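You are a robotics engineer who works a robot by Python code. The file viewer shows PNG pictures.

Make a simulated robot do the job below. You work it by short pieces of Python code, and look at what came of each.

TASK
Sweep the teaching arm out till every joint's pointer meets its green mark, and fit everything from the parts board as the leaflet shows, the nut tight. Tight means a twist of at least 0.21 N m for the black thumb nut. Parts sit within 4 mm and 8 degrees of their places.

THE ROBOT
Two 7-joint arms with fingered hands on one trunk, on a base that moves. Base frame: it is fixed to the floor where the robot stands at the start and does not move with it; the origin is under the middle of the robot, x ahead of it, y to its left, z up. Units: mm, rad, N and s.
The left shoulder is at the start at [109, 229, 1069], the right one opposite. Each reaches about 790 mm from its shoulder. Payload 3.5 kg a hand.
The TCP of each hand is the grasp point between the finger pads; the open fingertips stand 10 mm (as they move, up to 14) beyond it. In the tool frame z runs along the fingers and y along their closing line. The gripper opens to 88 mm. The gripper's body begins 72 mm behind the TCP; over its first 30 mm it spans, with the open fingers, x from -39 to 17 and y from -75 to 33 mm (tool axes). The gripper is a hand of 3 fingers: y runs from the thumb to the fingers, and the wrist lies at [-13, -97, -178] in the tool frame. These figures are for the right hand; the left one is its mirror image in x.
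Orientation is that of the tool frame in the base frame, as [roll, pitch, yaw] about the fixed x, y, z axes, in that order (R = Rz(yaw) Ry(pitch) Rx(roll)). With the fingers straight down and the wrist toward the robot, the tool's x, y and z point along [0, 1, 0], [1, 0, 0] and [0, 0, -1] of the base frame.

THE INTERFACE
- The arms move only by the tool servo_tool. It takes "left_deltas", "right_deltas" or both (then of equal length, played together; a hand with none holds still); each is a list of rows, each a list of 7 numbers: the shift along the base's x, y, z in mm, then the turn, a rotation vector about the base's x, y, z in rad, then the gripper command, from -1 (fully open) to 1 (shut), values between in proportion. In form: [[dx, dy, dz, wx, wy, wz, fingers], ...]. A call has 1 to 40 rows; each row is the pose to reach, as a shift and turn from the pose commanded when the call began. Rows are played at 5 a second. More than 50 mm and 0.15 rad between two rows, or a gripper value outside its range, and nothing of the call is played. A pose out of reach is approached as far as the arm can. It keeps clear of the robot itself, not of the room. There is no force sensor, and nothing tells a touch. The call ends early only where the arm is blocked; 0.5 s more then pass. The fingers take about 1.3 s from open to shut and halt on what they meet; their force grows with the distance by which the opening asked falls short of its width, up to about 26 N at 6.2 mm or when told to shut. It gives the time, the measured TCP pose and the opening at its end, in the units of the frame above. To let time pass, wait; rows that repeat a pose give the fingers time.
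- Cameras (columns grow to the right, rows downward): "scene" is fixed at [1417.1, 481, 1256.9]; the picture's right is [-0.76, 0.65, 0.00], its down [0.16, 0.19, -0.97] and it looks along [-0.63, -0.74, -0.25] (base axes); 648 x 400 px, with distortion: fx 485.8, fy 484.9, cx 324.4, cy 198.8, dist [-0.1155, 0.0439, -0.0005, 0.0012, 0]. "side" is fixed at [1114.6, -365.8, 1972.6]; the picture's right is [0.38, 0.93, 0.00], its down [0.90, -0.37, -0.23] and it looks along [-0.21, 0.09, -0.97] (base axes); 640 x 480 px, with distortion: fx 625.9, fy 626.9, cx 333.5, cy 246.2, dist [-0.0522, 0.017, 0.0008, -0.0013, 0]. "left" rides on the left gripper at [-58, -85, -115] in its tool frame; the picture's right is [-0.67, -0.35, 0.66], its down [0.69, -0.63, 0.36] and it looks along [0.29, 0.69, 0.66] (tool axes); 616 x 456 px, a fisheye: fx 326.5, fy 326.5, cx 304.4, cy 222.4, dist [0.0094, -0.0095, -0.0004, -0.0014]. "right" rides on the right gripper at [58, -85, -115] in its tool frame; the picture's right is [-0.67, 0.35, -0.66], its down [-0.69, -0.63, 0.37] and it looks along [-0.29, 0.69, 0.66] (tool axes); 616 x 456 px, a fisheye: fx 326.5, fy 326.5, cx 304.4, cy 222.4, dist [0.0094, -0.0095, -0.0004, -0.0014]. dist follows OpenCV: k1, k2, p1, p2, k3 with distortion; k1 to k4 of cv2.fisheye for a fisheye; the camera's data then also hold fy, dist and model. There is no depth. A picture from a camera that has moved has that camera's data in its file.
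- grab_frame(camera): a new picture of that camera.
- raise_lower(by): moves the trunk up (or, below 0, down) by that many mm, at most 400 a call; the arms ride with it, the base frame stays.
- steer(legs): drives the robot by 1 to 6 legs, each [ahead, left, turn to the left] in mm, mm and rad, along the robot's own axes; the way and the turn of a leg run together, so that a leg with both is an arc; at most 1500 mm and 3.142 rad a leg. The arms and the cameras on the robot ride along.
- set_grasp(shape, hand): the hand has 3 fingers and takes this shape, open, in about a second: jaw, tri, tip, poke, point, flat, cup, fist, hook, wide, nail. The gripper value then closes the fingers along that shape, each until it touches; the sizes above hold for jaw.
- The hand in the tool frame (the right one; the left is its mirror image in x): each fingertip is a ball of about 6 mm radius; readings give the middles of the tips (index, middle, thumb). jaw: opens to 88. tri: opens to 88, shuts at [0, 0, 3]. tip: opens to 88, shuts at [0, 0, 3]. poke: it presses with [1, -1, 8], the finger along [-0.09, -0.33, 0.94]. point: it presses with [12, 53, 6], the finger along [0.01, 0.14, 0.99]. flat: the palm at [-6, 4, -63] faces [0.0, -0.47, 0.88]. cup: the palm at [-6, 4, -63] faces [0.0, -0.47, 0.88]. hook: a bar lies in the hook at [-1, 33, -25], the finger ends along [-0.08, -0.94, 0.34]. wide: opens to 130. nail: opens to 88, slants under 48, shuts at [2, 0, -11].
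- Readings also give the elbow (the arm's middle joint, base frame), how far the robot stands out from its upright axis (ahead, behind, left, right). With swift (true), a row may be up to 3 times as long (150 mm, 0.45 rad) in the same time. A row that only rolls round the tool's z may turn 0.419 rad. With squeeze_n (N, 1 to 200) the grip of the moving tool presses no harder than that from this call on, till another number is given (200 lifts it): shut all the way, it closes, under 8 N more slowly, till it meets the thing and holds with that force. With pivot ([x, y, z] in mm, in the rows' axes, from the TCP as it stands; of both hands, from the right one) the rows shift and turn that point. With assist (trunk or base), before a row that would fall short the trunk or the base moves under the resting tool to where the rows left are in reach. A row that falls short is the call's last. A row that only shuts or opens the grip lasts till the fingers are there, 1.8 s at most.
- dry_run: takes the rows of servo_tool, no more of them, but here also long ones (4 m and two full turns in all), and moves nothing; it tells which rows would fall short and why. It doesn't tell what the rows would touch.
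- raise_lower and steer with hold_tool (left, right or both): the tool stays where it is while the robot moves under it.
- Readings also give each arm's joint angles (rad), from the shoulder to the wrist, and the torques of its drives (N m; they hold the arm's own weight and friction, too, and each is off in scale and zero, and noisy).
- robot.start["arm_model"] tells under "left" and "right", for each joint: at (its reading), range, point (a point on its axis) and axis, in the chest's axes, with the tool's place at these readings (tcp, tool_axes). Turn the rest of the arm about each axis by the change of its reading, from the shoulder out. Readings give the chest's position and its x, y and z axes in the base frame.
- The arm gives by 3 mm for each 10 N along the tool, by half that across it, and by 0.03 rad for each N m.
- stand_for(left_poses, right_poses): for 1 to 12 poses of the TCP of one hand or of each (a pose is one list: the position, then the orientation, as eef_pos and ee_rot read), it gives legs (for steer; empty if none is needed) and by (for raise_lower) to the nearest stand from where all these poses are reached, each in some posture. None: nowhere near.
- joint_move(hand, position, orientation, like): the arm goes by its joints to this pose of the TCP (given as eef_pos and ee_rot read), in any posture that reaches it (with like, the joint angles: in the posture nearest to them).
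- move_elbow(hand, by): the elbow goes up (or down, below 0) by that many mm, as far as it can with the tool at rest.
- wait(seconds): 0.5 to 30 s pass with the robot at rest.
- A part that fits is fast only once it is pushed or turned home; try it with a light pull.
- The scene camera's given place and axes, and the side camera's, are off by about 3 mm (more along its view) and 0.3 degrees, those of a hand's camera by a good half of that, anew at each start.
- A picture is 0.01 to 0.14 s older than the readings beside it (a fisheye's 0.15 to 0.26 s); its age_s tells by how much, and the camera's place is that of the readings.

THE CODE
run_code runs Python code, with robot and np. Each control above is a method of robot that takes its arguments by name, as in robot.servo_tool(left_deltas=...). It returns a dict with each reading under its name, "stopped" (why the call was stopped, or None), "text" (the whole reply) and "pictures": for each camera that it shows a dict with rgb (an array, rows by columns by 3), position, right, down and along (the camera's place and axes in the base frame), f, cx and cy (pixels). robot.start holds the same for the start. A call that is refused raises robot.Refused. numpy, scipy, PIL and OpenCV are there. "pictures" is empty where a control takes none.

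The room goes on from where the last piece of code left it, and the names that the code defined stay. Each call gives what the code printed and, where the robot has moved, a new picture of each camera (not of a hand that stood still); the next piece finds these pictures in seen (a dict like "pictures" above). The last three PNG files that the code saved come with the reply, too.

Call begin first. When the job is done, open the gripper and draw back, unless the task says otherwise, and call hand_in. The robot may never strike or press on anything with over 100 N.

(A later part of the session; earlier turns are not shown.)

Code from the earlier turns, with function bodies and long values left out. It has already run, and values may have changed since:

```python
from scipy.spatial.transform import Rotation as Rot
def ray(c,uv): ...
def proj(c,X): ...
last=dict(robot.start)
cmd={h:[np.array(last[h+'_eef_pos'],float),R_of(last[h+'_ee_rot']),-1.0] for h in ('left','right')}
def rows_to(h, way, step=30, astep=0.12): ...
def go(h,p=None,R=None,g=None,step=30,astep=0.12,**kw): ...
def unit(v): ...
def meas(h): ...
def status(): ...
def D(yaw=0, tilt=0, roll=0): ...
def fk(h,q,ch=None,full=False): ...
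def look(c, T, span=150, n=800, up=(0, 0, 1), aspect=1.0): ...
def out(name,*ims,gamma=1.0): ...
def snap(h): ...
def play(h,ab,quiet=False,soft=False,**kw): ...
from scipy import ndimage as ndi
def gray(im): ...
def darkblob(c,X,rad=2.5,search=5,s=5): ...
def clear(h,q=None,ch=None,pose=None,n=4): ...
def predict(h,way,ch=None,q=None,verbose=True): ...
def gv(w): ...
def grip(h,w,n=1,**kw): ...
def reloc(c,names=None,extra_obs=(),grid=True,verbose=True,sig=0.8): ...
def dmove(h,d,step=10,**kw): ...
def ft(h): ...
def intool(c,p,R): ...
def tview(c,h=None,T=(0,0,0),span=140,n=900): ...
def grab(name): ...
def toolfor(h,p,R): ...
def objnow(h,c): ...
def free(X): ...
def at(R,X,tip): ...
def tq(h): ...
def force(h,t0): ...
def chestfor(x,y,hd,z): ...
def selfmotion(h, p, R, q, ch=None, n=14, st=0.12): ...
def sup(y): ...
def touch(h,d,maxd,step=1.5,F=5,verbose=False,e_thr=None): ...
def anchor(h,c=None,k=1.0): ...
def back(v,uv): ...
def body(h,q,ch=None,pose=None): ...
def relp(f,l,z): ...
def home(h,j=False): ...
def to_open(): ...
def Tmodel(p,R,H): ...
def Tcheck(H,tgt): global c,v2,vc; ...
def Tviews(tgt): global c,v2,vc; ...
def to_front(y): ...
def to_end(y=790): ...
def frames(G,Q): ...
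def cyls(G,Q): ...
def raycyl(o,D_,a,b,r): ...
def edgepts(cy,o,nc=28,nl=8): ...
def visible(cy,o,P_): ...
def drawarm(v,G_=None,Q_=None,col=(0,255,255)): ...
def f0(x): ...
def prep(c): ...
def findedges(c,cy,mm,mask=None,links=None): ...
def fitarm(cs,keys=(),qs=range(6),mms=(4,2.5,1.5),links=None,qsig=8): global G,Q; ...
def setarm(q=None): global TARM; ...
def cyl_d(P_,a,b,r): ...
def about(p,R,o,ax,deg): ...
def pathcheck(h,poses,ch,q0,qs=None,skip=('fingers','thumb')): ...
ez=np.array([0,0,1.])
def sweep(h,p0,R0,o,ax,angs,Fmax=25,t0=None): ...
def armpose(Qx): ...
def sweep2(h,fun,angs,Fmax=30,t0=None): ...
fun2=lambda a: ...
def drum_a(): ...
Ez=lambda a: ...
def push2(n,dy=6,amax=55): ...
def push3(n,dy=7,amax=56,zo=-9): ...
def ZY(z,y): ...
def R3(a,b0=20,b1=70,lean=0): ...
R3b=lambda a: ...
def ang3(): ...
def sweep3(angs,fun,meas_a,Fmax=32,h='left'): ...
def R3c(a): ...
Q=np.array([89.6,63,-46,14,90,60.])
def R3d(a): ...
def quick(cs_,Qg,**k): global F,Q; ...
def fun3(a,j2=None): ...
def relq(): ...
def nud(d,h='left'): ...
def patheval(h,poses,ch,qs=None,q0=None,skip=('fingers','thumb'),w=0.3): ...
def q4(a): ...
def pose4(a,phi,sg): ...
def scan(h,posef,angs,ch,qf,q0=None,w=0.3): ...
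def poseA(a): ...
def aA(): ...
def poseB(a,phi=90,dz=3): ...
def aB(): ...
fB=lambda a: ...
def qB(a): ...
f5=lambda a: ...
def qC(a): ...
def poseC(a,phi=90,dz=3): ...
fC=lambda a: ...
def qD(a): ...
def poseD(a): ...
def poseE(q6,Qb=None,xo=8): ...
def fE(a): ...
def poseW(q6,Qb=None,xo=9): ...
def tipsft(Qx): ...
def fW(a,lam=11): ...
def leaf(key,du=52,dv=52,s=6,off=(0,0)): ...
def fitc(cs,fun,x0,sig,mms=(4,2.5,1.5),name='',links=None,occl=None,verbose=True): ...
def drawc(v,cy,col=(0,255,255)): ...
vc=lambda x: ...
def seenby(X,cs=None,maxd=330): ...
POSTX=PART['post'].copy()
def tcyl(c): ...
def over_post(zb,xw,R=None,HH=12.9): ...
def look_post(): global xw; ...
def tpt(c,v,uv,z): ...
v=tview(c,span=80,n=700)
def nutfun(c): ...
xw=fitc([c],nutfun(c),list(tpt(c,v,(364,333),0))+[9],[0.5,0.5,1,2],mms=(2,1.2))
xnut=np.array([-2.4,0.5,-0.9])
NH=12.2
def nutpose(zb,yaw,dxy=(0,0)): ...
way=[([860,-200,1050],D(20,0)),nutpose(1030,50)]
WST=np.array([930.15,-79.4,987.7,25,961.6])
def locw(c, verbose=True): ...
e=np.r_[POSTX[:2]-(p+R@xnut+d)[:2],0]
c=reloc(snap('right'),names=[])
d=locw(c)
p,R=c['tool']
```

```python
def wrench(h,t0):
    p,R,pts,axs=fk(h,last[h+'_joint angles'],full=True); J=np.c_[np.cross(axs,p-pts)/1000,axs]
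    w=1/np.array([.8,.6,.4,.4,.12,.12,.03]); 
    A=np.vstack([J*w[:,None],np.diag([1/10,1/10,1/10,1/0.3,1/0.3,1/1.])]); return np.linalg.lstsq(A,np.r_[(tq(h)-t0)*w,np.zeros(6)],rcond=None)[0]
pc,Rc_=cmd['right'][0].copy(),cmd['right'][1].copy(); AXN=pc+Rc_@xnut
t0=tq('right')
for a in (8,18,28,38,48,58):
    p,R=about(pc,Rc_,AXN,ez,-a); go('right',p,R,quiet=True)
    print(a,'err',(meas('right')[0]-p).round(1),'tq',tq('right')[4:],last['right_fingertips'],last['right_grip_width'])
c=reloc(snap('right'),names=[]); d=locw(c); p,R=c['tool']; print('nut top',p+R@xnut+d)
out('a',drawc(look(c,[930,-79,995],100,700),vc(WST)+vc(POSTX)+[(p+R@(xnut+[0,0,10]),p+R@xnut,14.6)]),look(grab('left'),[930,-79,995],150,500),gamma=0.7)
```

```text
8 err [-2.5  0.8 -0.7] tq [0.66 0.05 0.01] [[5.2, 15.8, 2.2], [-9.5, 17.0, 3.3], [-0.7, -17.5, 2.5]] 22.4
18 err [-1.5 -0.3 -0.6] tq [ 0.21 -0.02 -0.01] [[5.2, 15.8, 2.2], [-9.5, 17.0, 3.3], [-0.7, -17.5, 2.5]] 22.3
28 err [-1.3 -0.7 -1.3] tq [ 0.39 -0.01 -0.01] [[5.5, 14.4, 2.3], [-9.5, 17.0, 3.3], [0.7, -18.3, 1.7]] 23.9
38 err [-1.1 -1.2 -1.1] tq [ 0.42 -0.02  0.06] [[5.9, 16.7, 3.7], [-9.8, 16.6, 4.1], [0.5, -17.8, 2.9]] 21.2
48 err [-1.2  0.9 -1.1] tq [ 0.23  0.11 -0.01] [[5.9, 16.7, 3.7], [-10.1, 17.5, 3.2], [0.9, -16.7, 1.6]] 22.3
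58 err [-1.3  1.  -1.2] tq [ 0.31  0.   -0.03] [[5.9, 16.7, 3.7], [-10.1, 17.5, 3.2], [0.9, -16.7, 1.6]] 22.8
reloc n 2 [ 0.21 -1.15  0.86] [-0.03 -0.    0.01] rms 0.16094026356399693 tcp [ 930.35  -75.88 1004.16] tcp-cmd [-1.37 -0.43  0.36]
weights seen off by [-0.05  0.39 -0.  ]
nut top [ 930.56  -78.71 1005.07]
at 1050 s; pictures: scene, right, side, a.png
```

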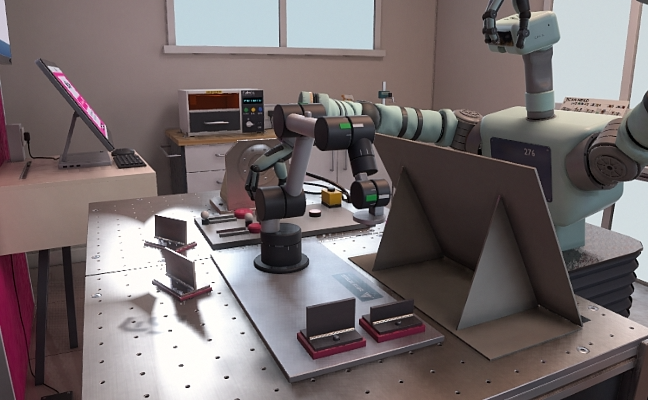

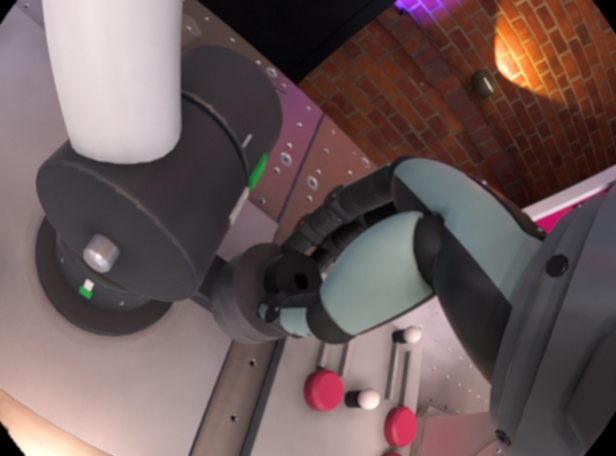

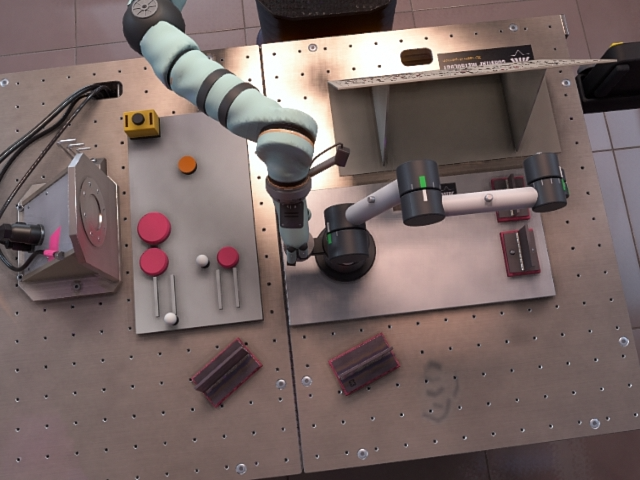

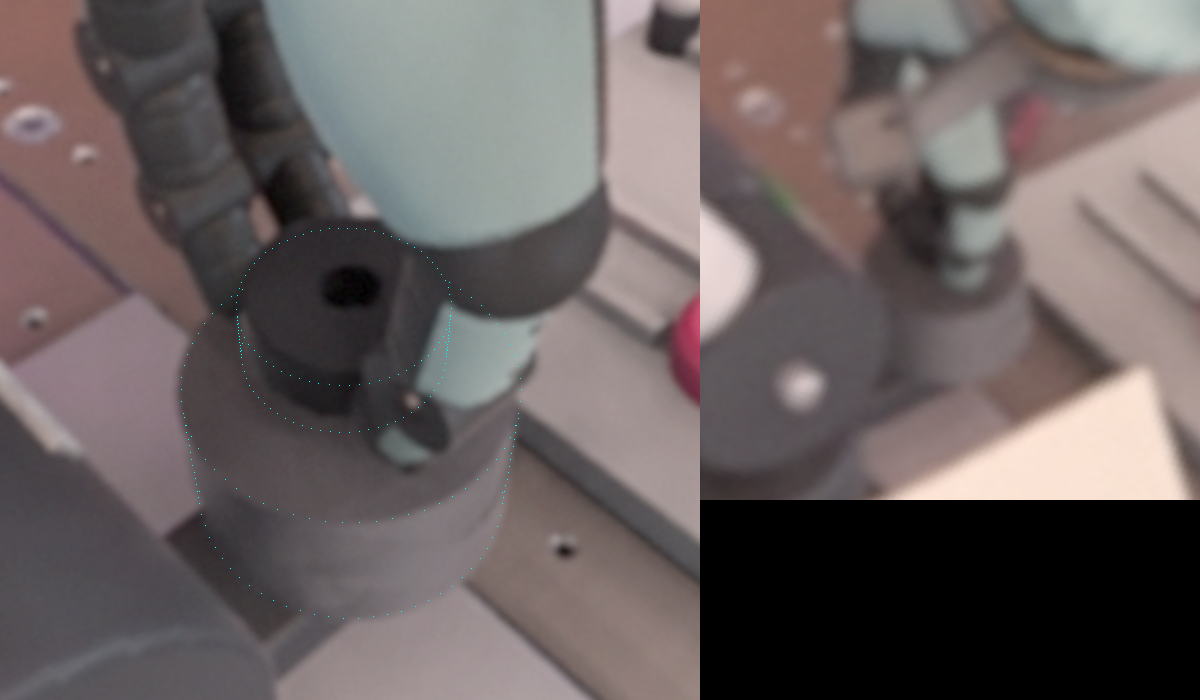

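```python
def nutfree(x):
    t=np.array(x[:3]); ax=unit(np.array([x[3],x[4],1.])); return [(t-ax*9.8,t,14.6)]
def nuthole(c,guess):
    Y,con,rs=darkblob(c,np.array(guess,float),rad=4,search=5); uv=proj(c,Y); d=ray(c,uv); o=c['position']
    # point on ray nearest to the post axis
    s=-(o[:2]-POSTX[:2])@d[:2]/(d[:2]@d[:2]); X=o+d*s
    return X,np.linalg.norm(X[:2]-POSTX[:2]),con
ca=c; print(nuthole(ca,[930.2,-79.4,1007]))
t0=tq('right'); dmove('right',[0,0,4],step=2); print(force('right',t0))
cb=reloc(snap('right'),names=[]); print(nuthole(cb,[930.2,-79.4,1009])); ft('right')
out('a',look(ca,[930,-79,1000],70,700),look(cb,[930,-79,1000],70,700),gamma=0.6)
```

```text
(array([ 929.77,  -79.78, 1007.69]), np.float64(0.5673100616313755), np.float32(0.68276095))
right at [ 930.02  -76.99 1004.  ] err [-1.69 -1.54 -3.8 ] rerr [-0.13 -0.07  0.07] w 22.6 t 1051.1
[ 1.15 -0.7   5.92]
reloc n 2 [ 0.39  0.25 -0.05] [ 0.01 -0.01  0.01] rms 0.06272746639015837 tcp [ 930.56  -76.53 1004.84] tcp-cmd [-1.16 -1.08 -2.96]
(array([ 929.7 ,  -79.85, 1007.54]), np.float64(0.6600917299451163), np.float32(0.6845003))
right tips [[5.9, 16.7, 3.7], [-10.1, 17.5, 3.2], [0.9, -16.7, 1.6]] w 22.6 tq [18.67, 5.21, 6.58, 0.47, -0.38, 0.14, 0.05]
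at 1052 s; pictures: scene, side, a.png
```

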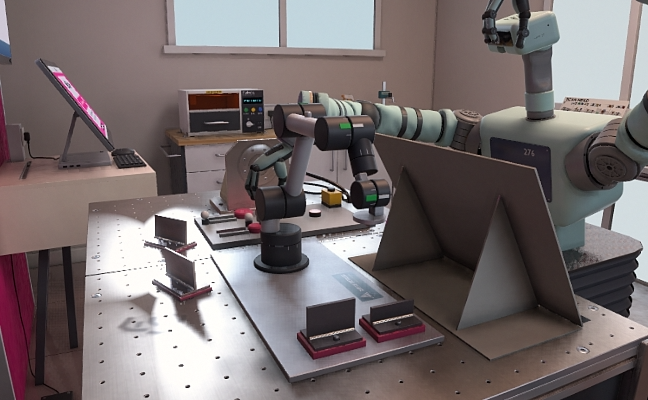

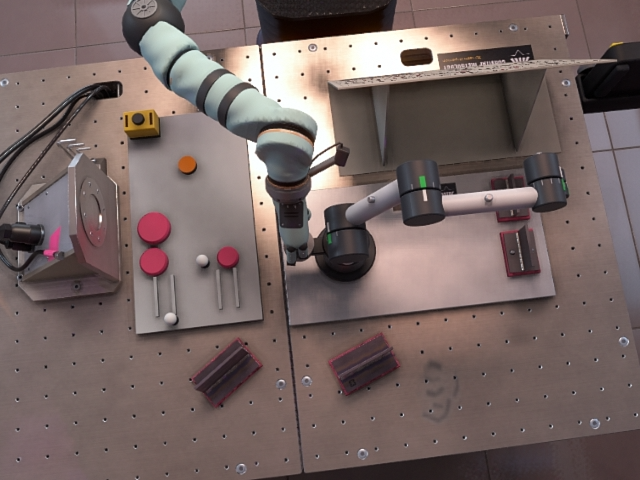

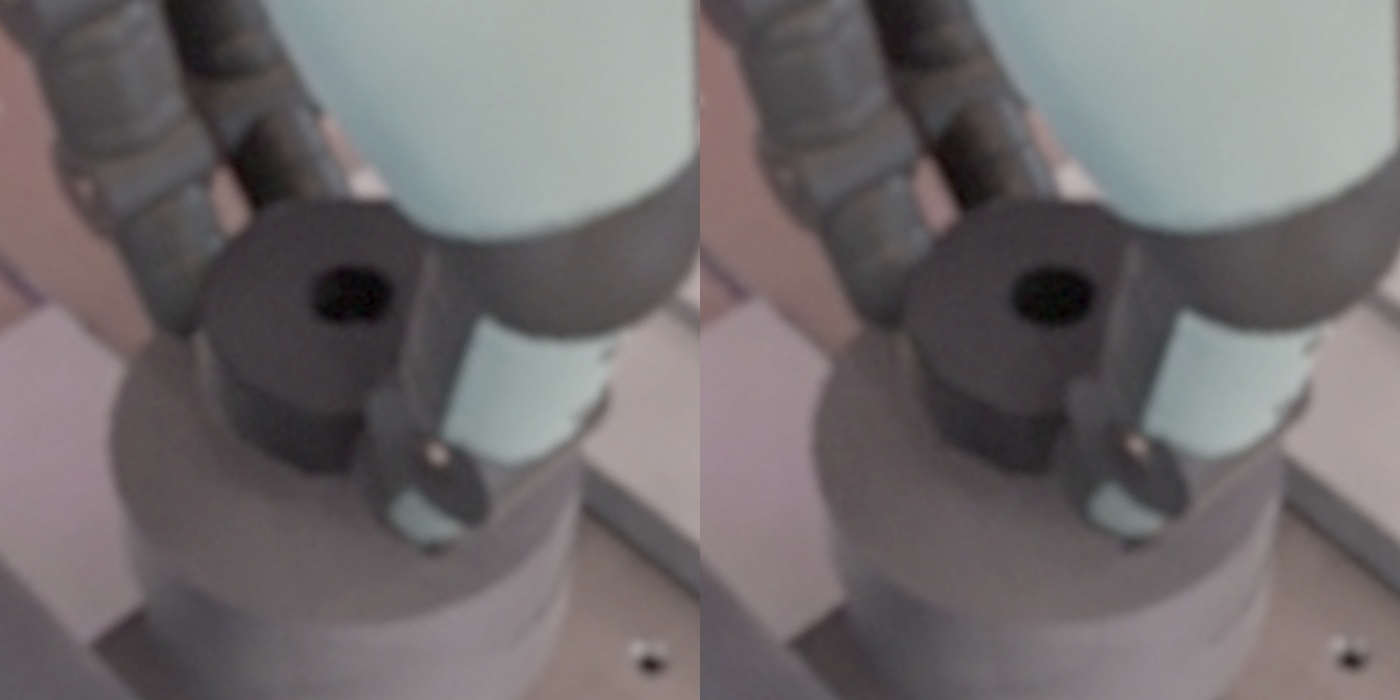

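```python
dmove('right',[0,0,-2.5])
AX=np.array([931.0,-78.9])   # post axis in command space
def npose(ztop,yaw):
    R=D(yaw,0); return np.array([AX[0],AX[1],ztop-1.2])-R@np.array([-2.2,0.3,0]),R
ZN=1007.6; NLOG=[]
def stroke(y0=58,y1=-8,sq=9,dz=0.2,verbose=True):
    global ZN
    grip('right',44,1,quiet=True)
    play('right',rows_to('right',[npose(ZN,y) for y in np.linspace(y1,y0,7)[1:]],astep=0.2*0+0.14),quiet=True)
    t0=tq('right'); grip('right',10,1,squeeze_n=sq,quiet=True); tips0=np.array(last['right_fingertips']); t1=tq('right')
    play('right',rows_to('right',[npose(ZN-dz*k/8,y0+(y1-y0)*k/8) for k in range(1,9)],astep=0.149),quiet=True)
    c=reloc(snap('right'),names=[],verbose=False); X,off,con=nuthole(c,[930.2,-79.4,ZN]); 
    NLOG.append(X[2]); print('top',round(X[2],2),'off',round(off,1),'tcp z',round(c['tool'][0][2],1),'tq',tq('right')[4:],'w',last['right_grip_width'],'tips dx',(np.array(last['right_fingertips'])-tips0)[:,0].round(1),'t',last['time'])
    if con>0.3 and abs(X[2]-ZN)<2: ZN=0.3*ZN+0.7*X[2]-dz*0.3
    return c
cc=[stroke() for i in range(4)]
out('a',*[look(c,[930,-79,1000],70,450) for c in cc],gamma=0.6)
```

```text
right at [ 930.14  -75.19 1002.6 ] err [-1.58  0.26 -2.7 ] rerr [-0.08 -0.14  0.07] w 22.9 t 1052.0
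top 1007.55 off 0.5 tcp z 1005.5 tq [-0.34 -0.52 -0.14] w 23.1 tips dx [ 1.1  0.8 -0.2] t 1059.6
top 1007.45 off 0.5 tcp z 1005.8 tq [-0.51 -0.44 -0.04] w 23.3 tips dx [1.4 0.  0. ] t 1067.4
top 1007.03 off 0.6 tcp z 1004.6 tq [-0.8  -0.91 -0.15] w 23.0 tips dx [ 0.   0.6 -0.4] t 1075.2
top 1006.68 off 0.5 tcp z 1004.8 tq [-0.41 -0.66 -0.12] w 23.5 tips dx [ 0.   1.1 -0.8] t 1083.2
at 1084 s; pictures: scene, side, a.png
```

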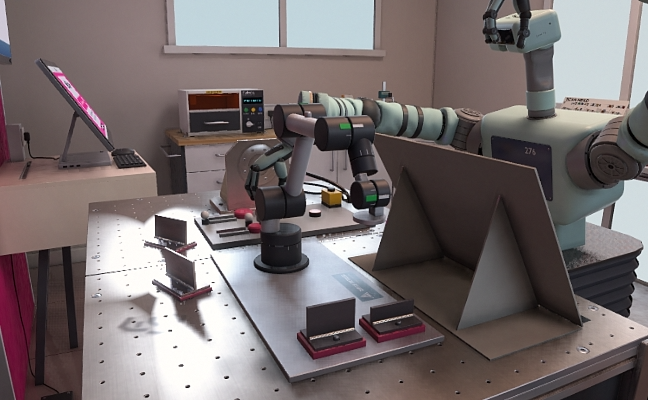

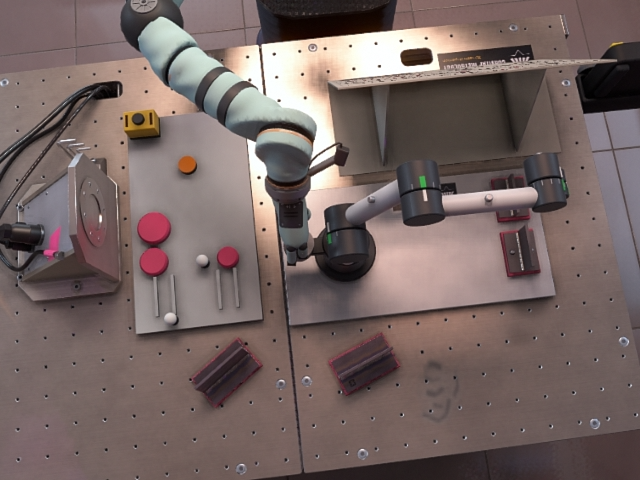

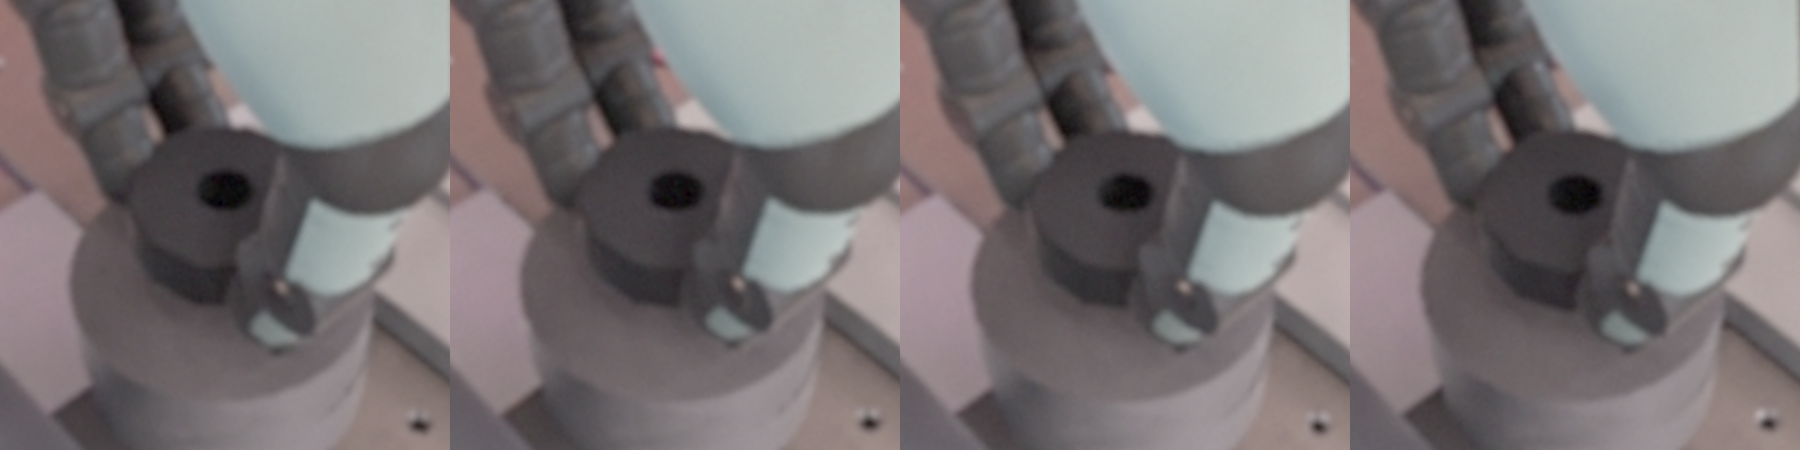

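```python
cc=[]
for i in range(14):
    cc.append(stroke())
    if abs(tq('right')[6])>0.25 or ZN<1001.6: break
out('a',*[look(c,[930,-79,1000],70,450) for c in cc[::4]],gamma=0.6)
```

```text
top 1006.58 off 0.6 tcp z 1004.1 tq [-0.16 -0.85 -0.14] w 21.8 tips dx [0.  0.3 1.4] t 1091.3
top 1006.27 off 0.6 tcp z 1003.7 tq [-0.1  -0.35 -0.09] w 25.4 tips dx [ 0.  -1.3 -0.6] t 1099.9
top 1006.27 off 0.7 tcp z 1004.4 tq [-0.39 -0.37 -0.09] w 22.6 tips dx [ 0.  -0.8 -0.9] t 1108.9
top 1006.45 off 0.5 tcp z 1004.7 tq [-0.13 -0.67 -0.11] w 22.5 tips dx [ 1.4 -1.   1.1] t 1118.0
top 1005.8 off 0.7 tcp z 1004.2 tq [-0.42 -0.44 -0.13] w 23.1 tips dx [-0.7  0.3  1.1] t 1126.7
top 1005.85 off 0.7 tcp z 1002.9 tq [-0.33 -0.39 -0.07] w 23.6 tips dx [ 0.1 -0.2 -0.8] t 1134.8
top 1006.29 off 0.9 tcp z 1003.6 tq [-0.32 -0.09 -0.04] w 23.9 tips dx [ 0.  -2.   0.6] t 1143.5
top 1005.78 off 0.9 tcp z 1003.1 tq [-0.3  -0.94 -0.14] w 22.7 tips dx [ 0.6 -0.3  0. ] t 1151.6
top 1006.52 off 0.9 tcp z 1003.7 tq [-0.23 -0.46 -0.12] w 21.6 tips dx [ 0.7  0.8 -0.3] t 1159.8
top 1006.62 off 1.0 tcp z 1003.9 tq [-0.31 -0.69 -0.11] w 21.9 tips dx [-0.5 -1.1  0.2] t 1168.4
top 1006.03 off 1.5 tcp z 1003.1 tq [-0.22 -0.87 -0.21] w 21.6 tips dx [ 0.6  0.  -1. ] t 1176.9
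top 1007.07 off 1.2 tcp z 1004.2 tq [-0.33 -0.52 -0.15] w 24.5 tips dx [2.  1.3 0.8] t 1185.7
top 1007.13 off 1.6 tcp z 1004.1 tq [-0.4  -0.82 -0.1 ] w 20.7 tips dx [ 0.7  0.1 -0.5] t 1194.3
top 1007.32 off 1.7 tcp z 1004.3 tq [ 0.08 -0.35 -0.07] w 22.4 tips dx [ 0.   0.  -0.2] t 1202.9
at 1203 s; pictures: scene, side, a.png
```

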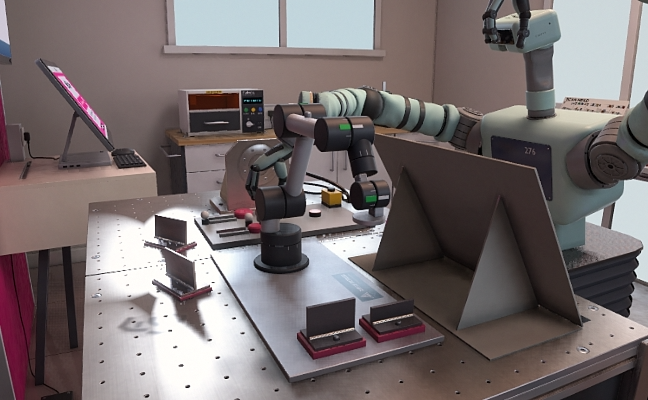

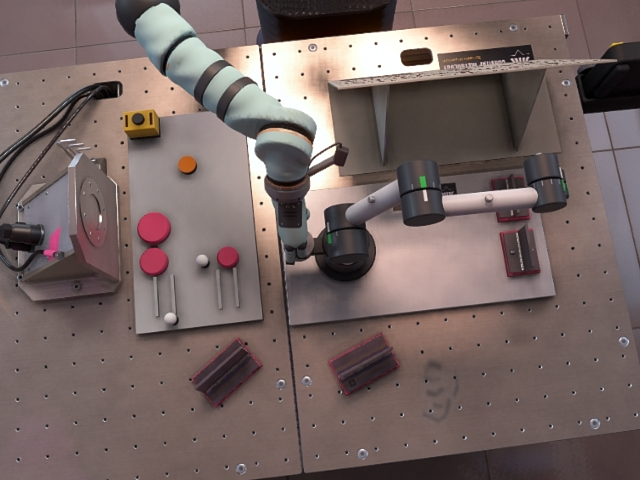

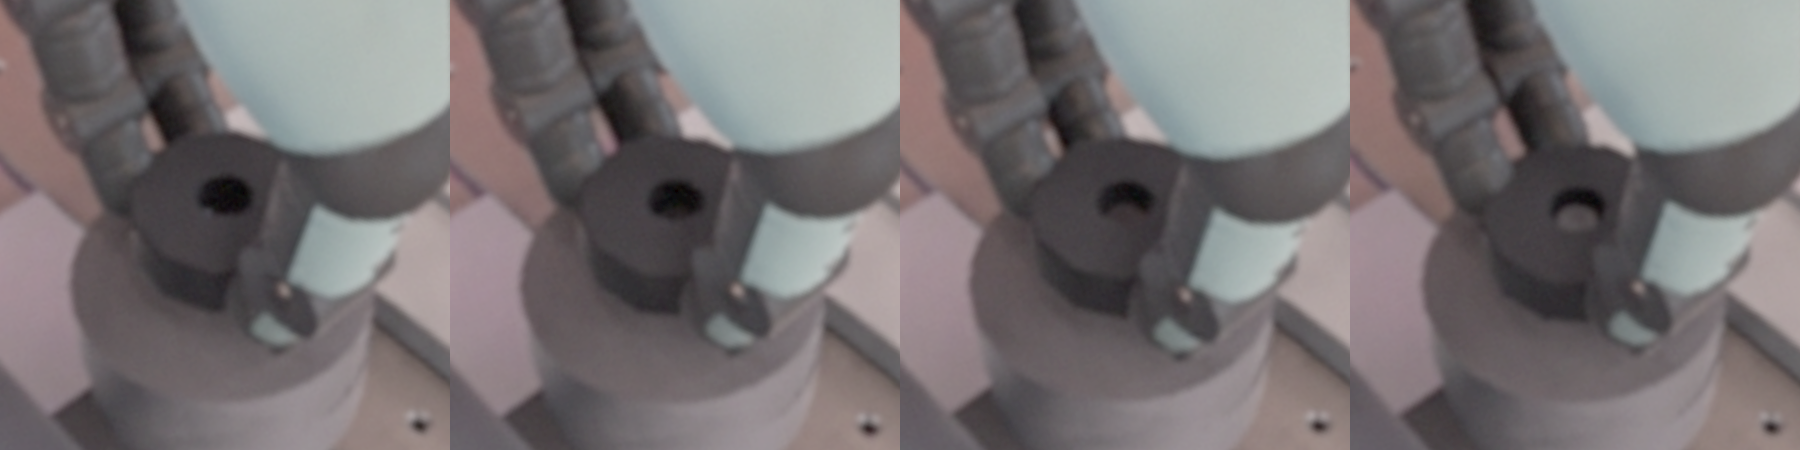

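```python
def nutz(c,z0):
    x=fitc([c],lambda x:[(np.array([x[1],x[2],x[0]-9.8]),np.array([x[1],x[2],x[0]]),14.6)],[z0,929.8,-79.8],[3,0.15,0.15],mms=(2.5,1.5),verbose=False); return x[0]
print([round(nutz(c,1006.6-0.23*i),2) for i,c in enumerate(cc)]); status(); print(clear('right'))
z_=nutz(cc[-1],1003.5)
out('a',drawc(look(cc[-1],[930,-79,1000],70,700),[(np.array([929.8,-79.8,z_-9.8]),np.array([929.8,-79.8,z_]),14.6)]),gamma=0.6)
```

```text
[np.float64(1005.92), np.float64(1004.63), np.float64(1004.66), np.float64(1005.53), np.float64(1005.04), np.float64(1001.27), np.float64(1002.01), np.float64(1000.59), np.float64(1003.95), np.float64(1003.96), np.float64(1003.15), np.float64(1001.26), np.float64(1003.43), np.float64(1000.08)]
left [ 634.66  245.77 1314.8 ] w 52.6 jaw elbow [ 415.28  468.52 1317.4 ] q [2.665, 1.431, -1.395, 1.775, 2.585, -2.166, 1.695]
right [ 929.75  -77.48 1003.2 ] w 22.4 jaw elbow [ 603.54 -255.92 1182.1 ] q [1.93, 0.693, -1.51, 1.079, 1.707, -1.386, 1.426]
base [219.93  32.05  -0.04] chest [ 254.86   32.42 1099.4 ] [-178.0, 276.0]
[(21, 'fingers', 'tarm'), (28, 'thumb', 'tarm'), (42, 'cam', 'tarm'), (47, 'palm', 'tarm')]
at 1203 s; pictures: a.png
```

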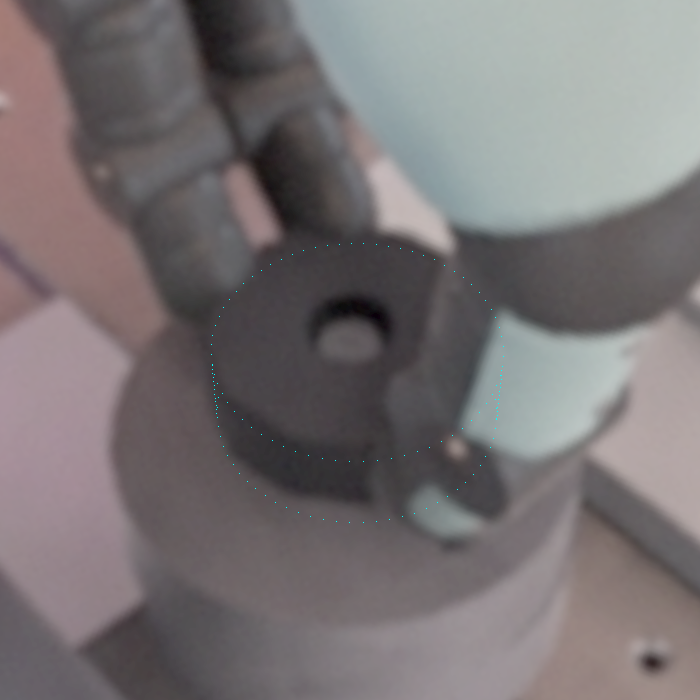

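```python
def holeedge(c):
    v=look(c,[929.8,-79.8,1000],70,700); g=ndi.gaussian_filter(gray(v['rgb']).astype(float),2)[:,335:365].mean(1)
    d=np.diff(g); j=230+np.argmin(d[230:345]); return j
print([holeedge(c) for c in cc])
def stroke(y0=58,y1=-8,sq=12,dz=0.28):
    global ZN
    grip('right',44,1,quiet=True)
    play('right',rows_to('right',[npose(ZN,y) for y in np.linspace(y1,y0,7)[1:]],astep=0.14),quiet=True)
    grip('right',10,1,squeeze_n=sq,quiet=True); tips0=np.array(last['right_fingertips']); T7=[tq('right')[6]]
    for part in ((1,2,3),(4,5,6),(7,8)):
        play('right',rows_to('right',[npose(ZN-dz*k/8,y0+(y1-y0)*k/8) for k in part],astep=0.149),quiet=True); T7.append(tq('right')[6])
    c=reloc(snap('right'),names=[],verbose=False); ZN=max(ZN-dz,1000.2)
    print('edge',holeedge(c),'tcp z',round(c['tool'][0][2],1),'t7',T7,'tq',tq('right')[4:],'w',last['right_grip_width'],'tips dx',(np.array(last['right_fingertips'])-tips0)[:,0].round(1),'t',last['time'])
    return c
ZN=1002.3; cc=[]
for i in range(5):
    cc.append(stroke())
    if abs(tq('right')[6])>0.25: break
out('a',*[look(c,[930,-79,1000],70,380) for c in cc],gamma=0.6)
```

```text
[np.int64(278), np.int64(281), np.int64(280), np.int64(279), np.int64(283), np.int64(286), np.int64(284), np.int64(289), np.int64(286), np.int64(290), np.int64(296), np.int64(230), np.int64(230), np.int64(299)]
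edge 230 tcp z 999.8 t7 [np.float64(-0.1), np.float64(-0.03), np.float64(-0.08), np.float64(-0.21)] tq [-0.34 -0.8  -0.21] w 21.6 tips dx [ 0.1  0.9 -0.9] t 1211.8
edge 230 tcp z 1000.0 t7 [np.float64(0.08), np.float64(0.08), np.float64(-0.03), np.float64(-0.04)] tq [ 0.46 -0.03 -0.04] w 20.7 tips dx [1.2 0.3 0.9] t 1221.2
edge 237 tcp z 999.0 t7 [np.float64(0.0), np.float64(-0.1), np.float64(-0.1), np.float64(-0.17)] tq [-0.48 -0.92 -0.17] w 22.6 tips dx [0.  0.5 0.2] t 1231.2
edge 237 tcp z 998.7 t7 [np.float64(-0.09), np.float64(-0.14), np.float64(-0.1), np.float64(-0.09)] tq [-0.57 -0.89 -0.09] w 22.7 tips dx [ 1.   1.9 -1.7] t 1240.9
edge 235 tcp z 998.8 t7 [np.float64(-0.03), np.float64(-0.08), np.float64(-0.09), np.float64(-0.15)] tq [-0.69 -1.39 -0.15] w 21.6 tips dx [ 0.3 -1.4  0.6] t 1249.6
at 1250 s; pictures: scene, right, side, a.png
```

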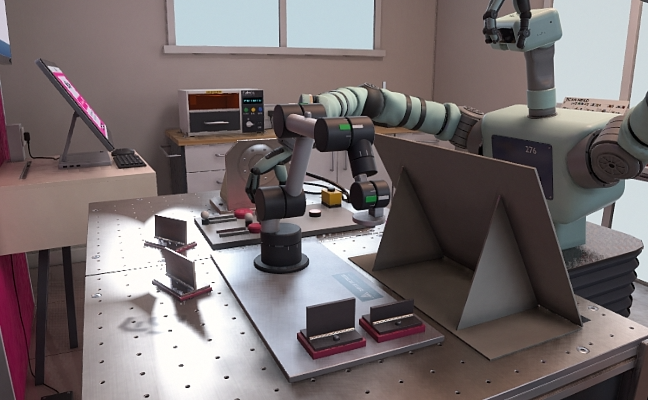

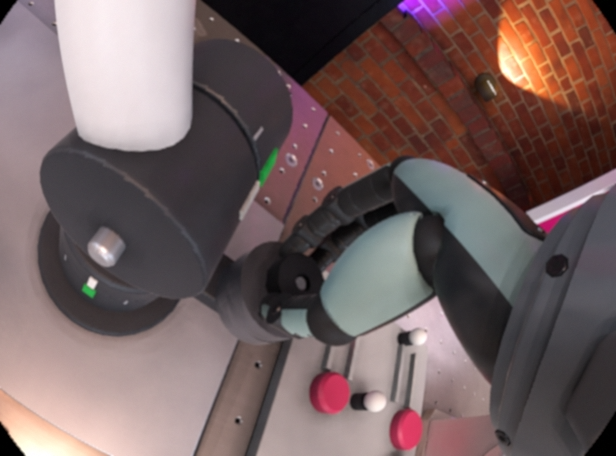

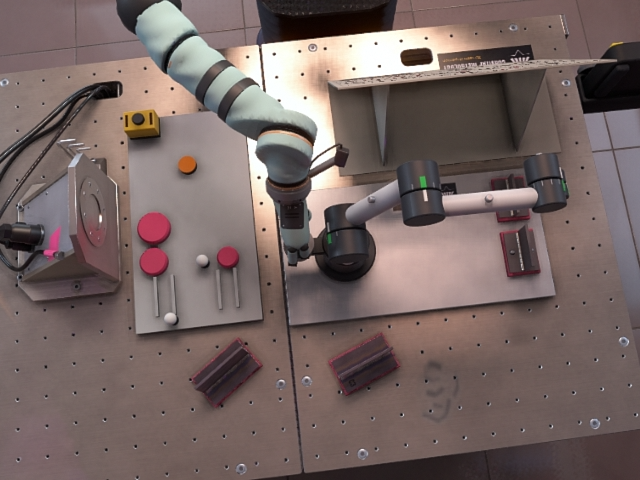

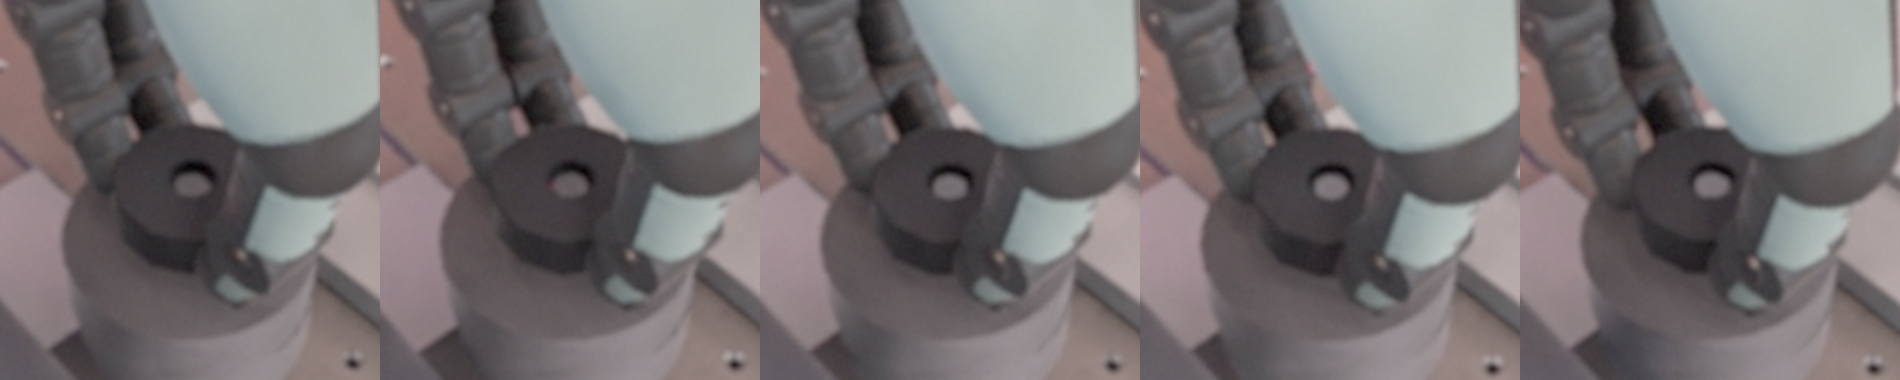

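```python
def holeedge(c):
    v=look(c,[929.8,-79.8,1000],70,700); g=ndi.gaussian_filter(gray(v['rgb']).astype(float),2)[:,335:365].mean(1)
    d=np.diff(g); j=285+np.argmin(d[285:330]); return int(j)
print([holeedge(c) for c in cc])
AX=np.array([930.6,-79.2])
def stroke(y0=58,y1=-8,sq=12,lim=0.3):
    grip('right',44,1,quiet=True)
    play('right',rows_to('right',[npose(ZN,y) for y in np.linspace(y1,y0,7)[1:]],astep=0.14),quiet=True)
    grip('right',10,1,squeeze_n=sq,quiet=True); tips0=np.array(last['right_fingertips']); T7=[float(tq('right')[6])]
    for part in ((1,2),(3,4),(5,6),(7,8)):
        play('right',rows_to('right',[npose(ZN,y0+(y1-y0)*k/8) for k in part],astep=0.149),quiet=True); T7.append(float(tq('right')[6]))
        if abs(T7[-1])>lim: break
    c=reloc(snap('right'),names=[],verbose=False)
    print('edge',holeedge(c),'tcp z',round(c['tool'][0][2],1),'t7',T7,'tq',tq('right')[4:],'w',last['right_grip_width'],'tips dx',(np.array(last['right_fingertips'])-tips0)[:,0].round(1),'t',last['time'])
    return c,max(abs(np.array(T7)))
ZN=1001.6; cc=[]
for i in range(10):
    c,m=stroke(); cc.append(c)
    if m>0.26: break
out('a',*[look(c,[930,-79,1000],70,380) for c in cc[-5:]],gamma=0.6)
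```

```text
[299, 301, 305, 306, 303]
edge 304 tcp z 1000.1 t7 [0.0, -0.13, -0.2, -0.14, -0.19] tq [-0.99 -2.06 -0.19] w 22.5 tips dx [1.7 1.2 0.7] t 1260.2
edge 285 tcp z 999.9 t7 [-0.06, -0.11, -0.09, -0.18, -0.42] tq [-1.31 -3.01 -0.42] w 20.9 tips dx [-0.6  1.3  2.3] t 1270.5
at 1271 s; pictures: scene, right, side, a.png
```

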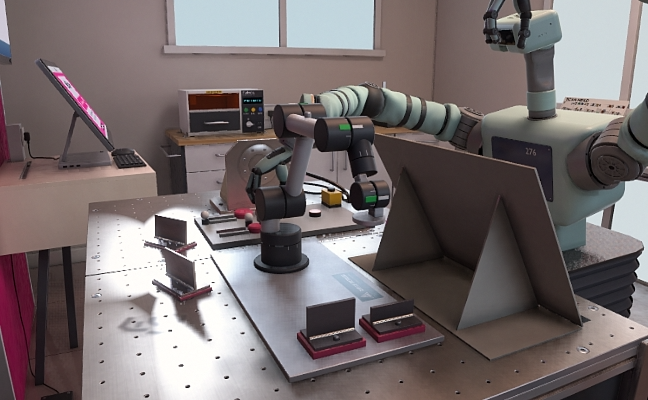

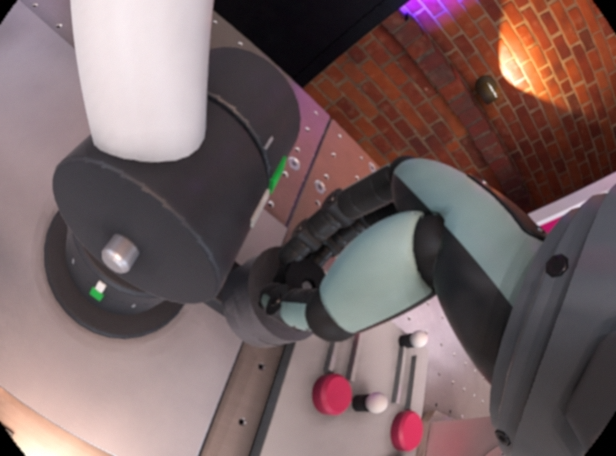

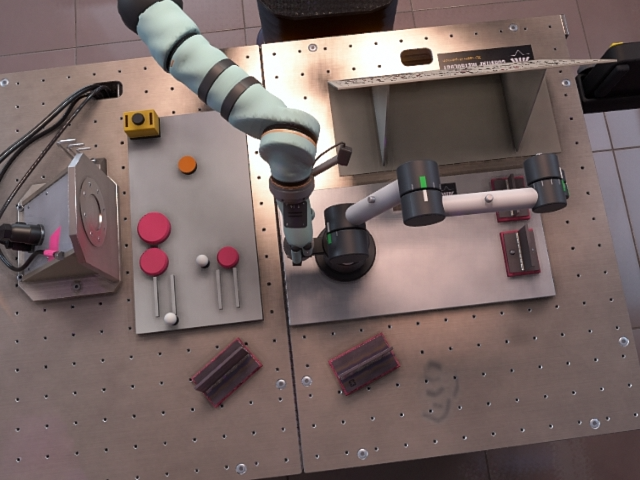

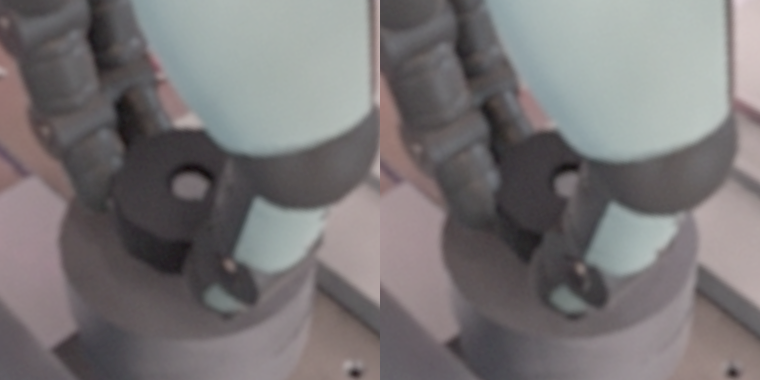

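```python
print(meas('right')[0]-cmd['right'][0], tq('right'))
grip('right',44,1)
c=reloc(snap('right'),names=[]); print(np.degrees(Rot.from_matrix(c['tool'][1]@cmd['right'][1].T).as_rotvec()),tq('right'))
status()
cd=grab('side'); cs=grab('scene'); quick([cd,cs,c],Q); print(relq())
out('a',look(c,[930,-79,1000],70,700),drawarm(look(c,[930,-40,1000],160,700)),gamma=0.6)
```

```text
[-0.03  6.81 -0.9 ] [12.56 12.43  1.04 -4.38 -1.31 -3.01 -0.42]
right at [929.02 -77.48 999.1 ] err [-1.59 -0.5  -1.3 ] rerr [ 0.03 -0.21  0.24] w 43.6 t 1272.6
reloc n 2 [-0.31 -0.26  0.16] [-0.01  0.01 -0.  ] rms 0.06039494442093643 tcp [ 929.18  -78.26 1000.19] tcp-cmd [-1.43 -1.28 -0.21]
[-0.03 -0.13  0.25] [16.    4.61  5.03 -1.82 -0.23  0.03 -0.06]
left [ 633.62  247.24 1314.8 ] w 52.6 jaw elbow [ 413.99  468.67 1318.1 ] q [2.667, 1.429, -1.395, 1.772, 2.587, -2.169, 1.695]
right [929.02 -77.48 999.1 ] w 43.6 jaw elbow [ 601.08 -254.23 1193.3 ] q [1.97, 0.698, -1.606, 1.087, 1.749, -1.316, 1.414]
base [219.93  32.05  -0.09] chest [ 254.94   32.14 1098.8 ] [-178.0, 276.0]
Q [ 89.74  59.49  -1.31 -61.74   0.39 -34.28] n [454, 681, 124] med res px 0.37
[ 89.7  59.5 -60.8 -60.4   0.4 -34.3]
at 1273 s; pictures: scene, right, side, a.png
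```

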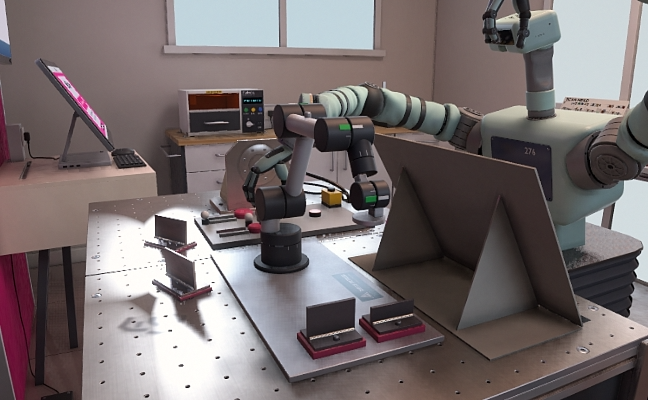

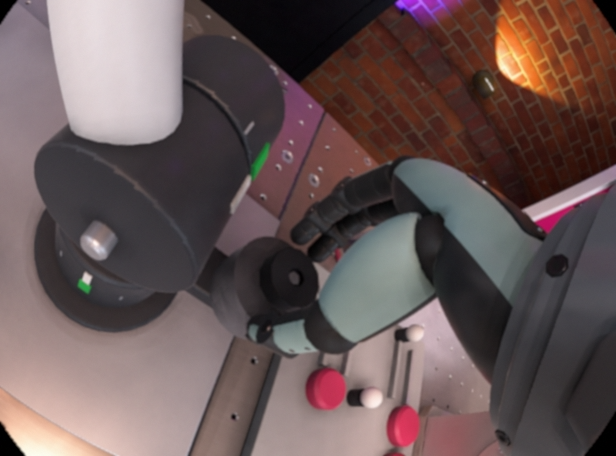

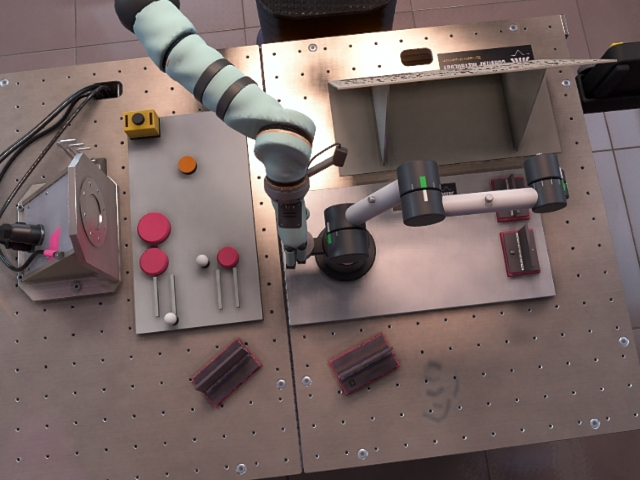

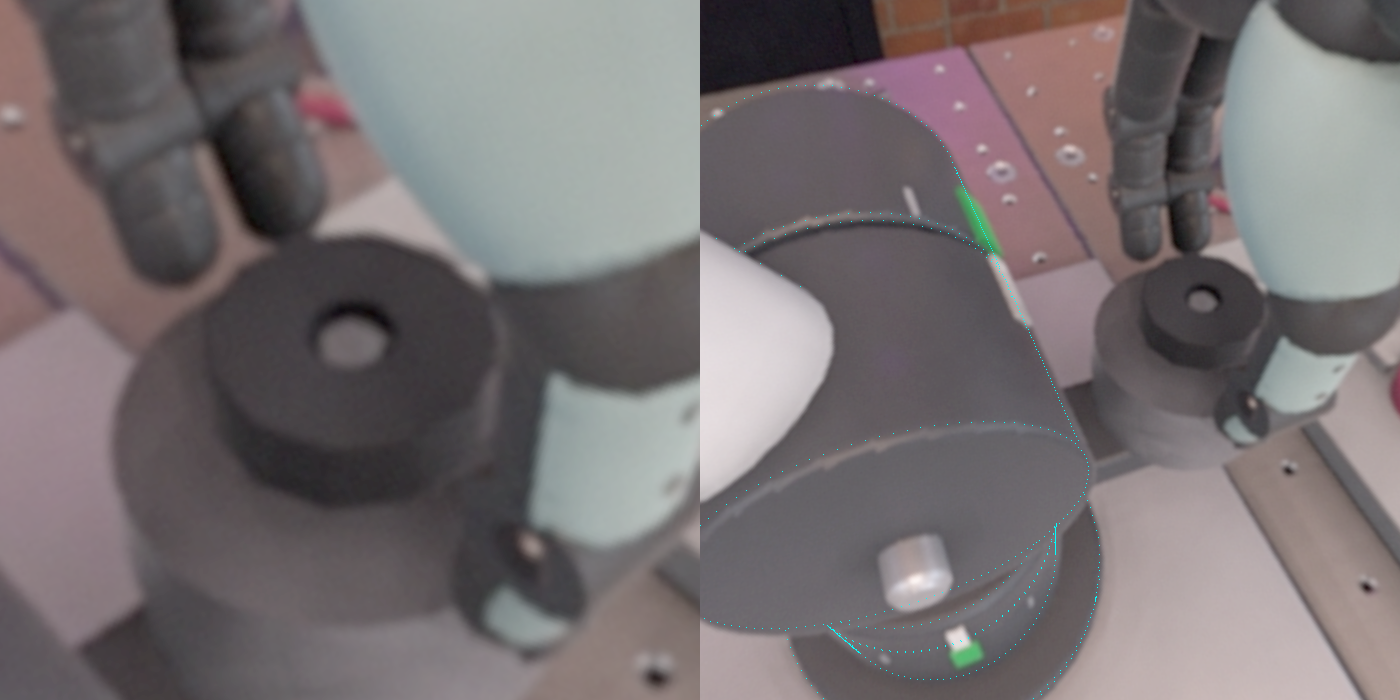

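```python
NV=[c]
dmove('right',[0,0,30],step=10)
for p,R in (([935,-110,1030],D(-5,0)),([940,-110,1025],D(55,0)),([900,-160,1000],D(40,25)),([905,-170,985],D(10,30))):
    predict('right',[(p,R)])
    go('right',p,R,gv(70)); c=reloc(snap('right'),names=[]); NV.append(c)
def stack(x): # x,y,wtop,nut top,nut rim bottom
    return [(np.array([x[0],x[1],961.6]),np.array([x[0],x[1],x[2]]),25.),(np.array([x[0],x[1],x[4]]),np.array([x[0],x[1],x[3]]),14.6)]
xs=fitc(NV,stack,[930.1,-79.4,988.2,1001.5,992],[2,2,2,2,2],mms=(2.5,1.5,1),name='stack')
out('a',*[drawc(look(c,[930,-79,992],70,460),stack(xs)) for c in NV[1:]],gamma=0.6)
out('b',*[look(c,[930,-79,992],70,460) for c in NV[1:]],gamma=0.6)
```

```text
right at [ 928.97  -78.02 1030.5 ] err [-1.64 -1.04  0.1 ] rerr [ 0.15 -0.17  0.24] w 43.6 t 1274.0
pred right err 0.0 margin 0.98 q [ 1.97  0.76 -1.55  1.03  1.8  -1.33  1.24] elbow [ 596.   -269.75 1196.06] [(48, 'fingers', 'tarm'), (50, 'thumb', 'tarm'), (62, 'cam', 'tarm'), (75, 'palm', 'tarm')]
right at [ 934.18 -110.95 1028.8 ] err [-0.82 -0.95 -1.2 ] rerr [-0.05  0.1   0.1 ] w 70.7 t 1274.9
reloc n 4 [ 0.19 -0.58  0.07] [-0.01 -0.01 -0.01] rms 0.07765620071335873 tcp [ 934.34 -110.96 1029.43] tcp-cmd [-0.66 -0.96 -0.57]
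pred right err 0.0 margin 0.3 q [ 1.84  0.54 -1.08  0.34  2.31 -1.54 -0.35] elbow [ 612.28 -219.14 1154.56] [(30, 'fingers', 'tarm'), (56, 'thumb', 'tarm'), (66, 'palm', 'tarm'), (89, 'cam', 'tarm')]
right at [ 939.26 -111.27 1023.5 ] err [-0.74 -1.27 -1.5 ] rerr [ 0.33  0.12 -0.08] w 70.8 t 1278.3
reloc n 6 [0.12 0.22 0.82] [ 0.   -0.    0.08] rms 0.19259894504114405 tcp [ 938.68 -110.74 1025.01] tcp-cmd [-1.32 -0.74  0.01]
pred right err 0.0 margin 0.64 q [ 1.42  1.17 -1.05  1.47  1.89 -0.64 -0.02] elbow [ 531.43 -412.08 1104.76] [(36, 'fingers', 'tarm'), (53, 'fore', 'fixture'), (62, 'thumb', 'tarm'), (79, 'palm', 'tarm')]
right at [ 896.22 -161.68  999.5 ] err [-3.78 -1.68 -0.5 ] rerr [-0.18  0.13  0.08] w 70.8 t 1280.9
reloc n 3 [ 0.15 -0.18  0.18] [-0. -0. -0.] rms 0.05222014295549367 tcp [ 897.05 -161.76 1000.25] tcp-cmd [-2.95 -1.76  0.25]
pred right err 0.0 margin 0.78 q [ 1.41  1.16 -1.11  1.74  0.79 -0.91  1.4 ] elbow [ 531.79 -413.59 1095.83] [(45, 'fingers', 'tarm'), (66, 'fore', 'fixture'), (72, 'thumb', 'table'), (78, 'thumb', 'tarm')]
right at [ 902.97 -171.51  985.  ] err [-2.03 -1.51 -0.  ] rerr [-0.13  0.09  0.06] w 70.8 t 1282.8
reloc n 2 [-0.1   0.14  0.32] [ 0. -0.  0.] rms 0.13855620905529686 tcp [ 902.97 -172.    985.47] tcp-cmd [-2.03 -2.    0.47]
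stack [ 930.13  -79.24  988.47 1002.48  992.94] n [89, 97, 96, 89, 86] med px 0.3
at 1283 s; pictures: scene, right, side, a.png, b.png
```

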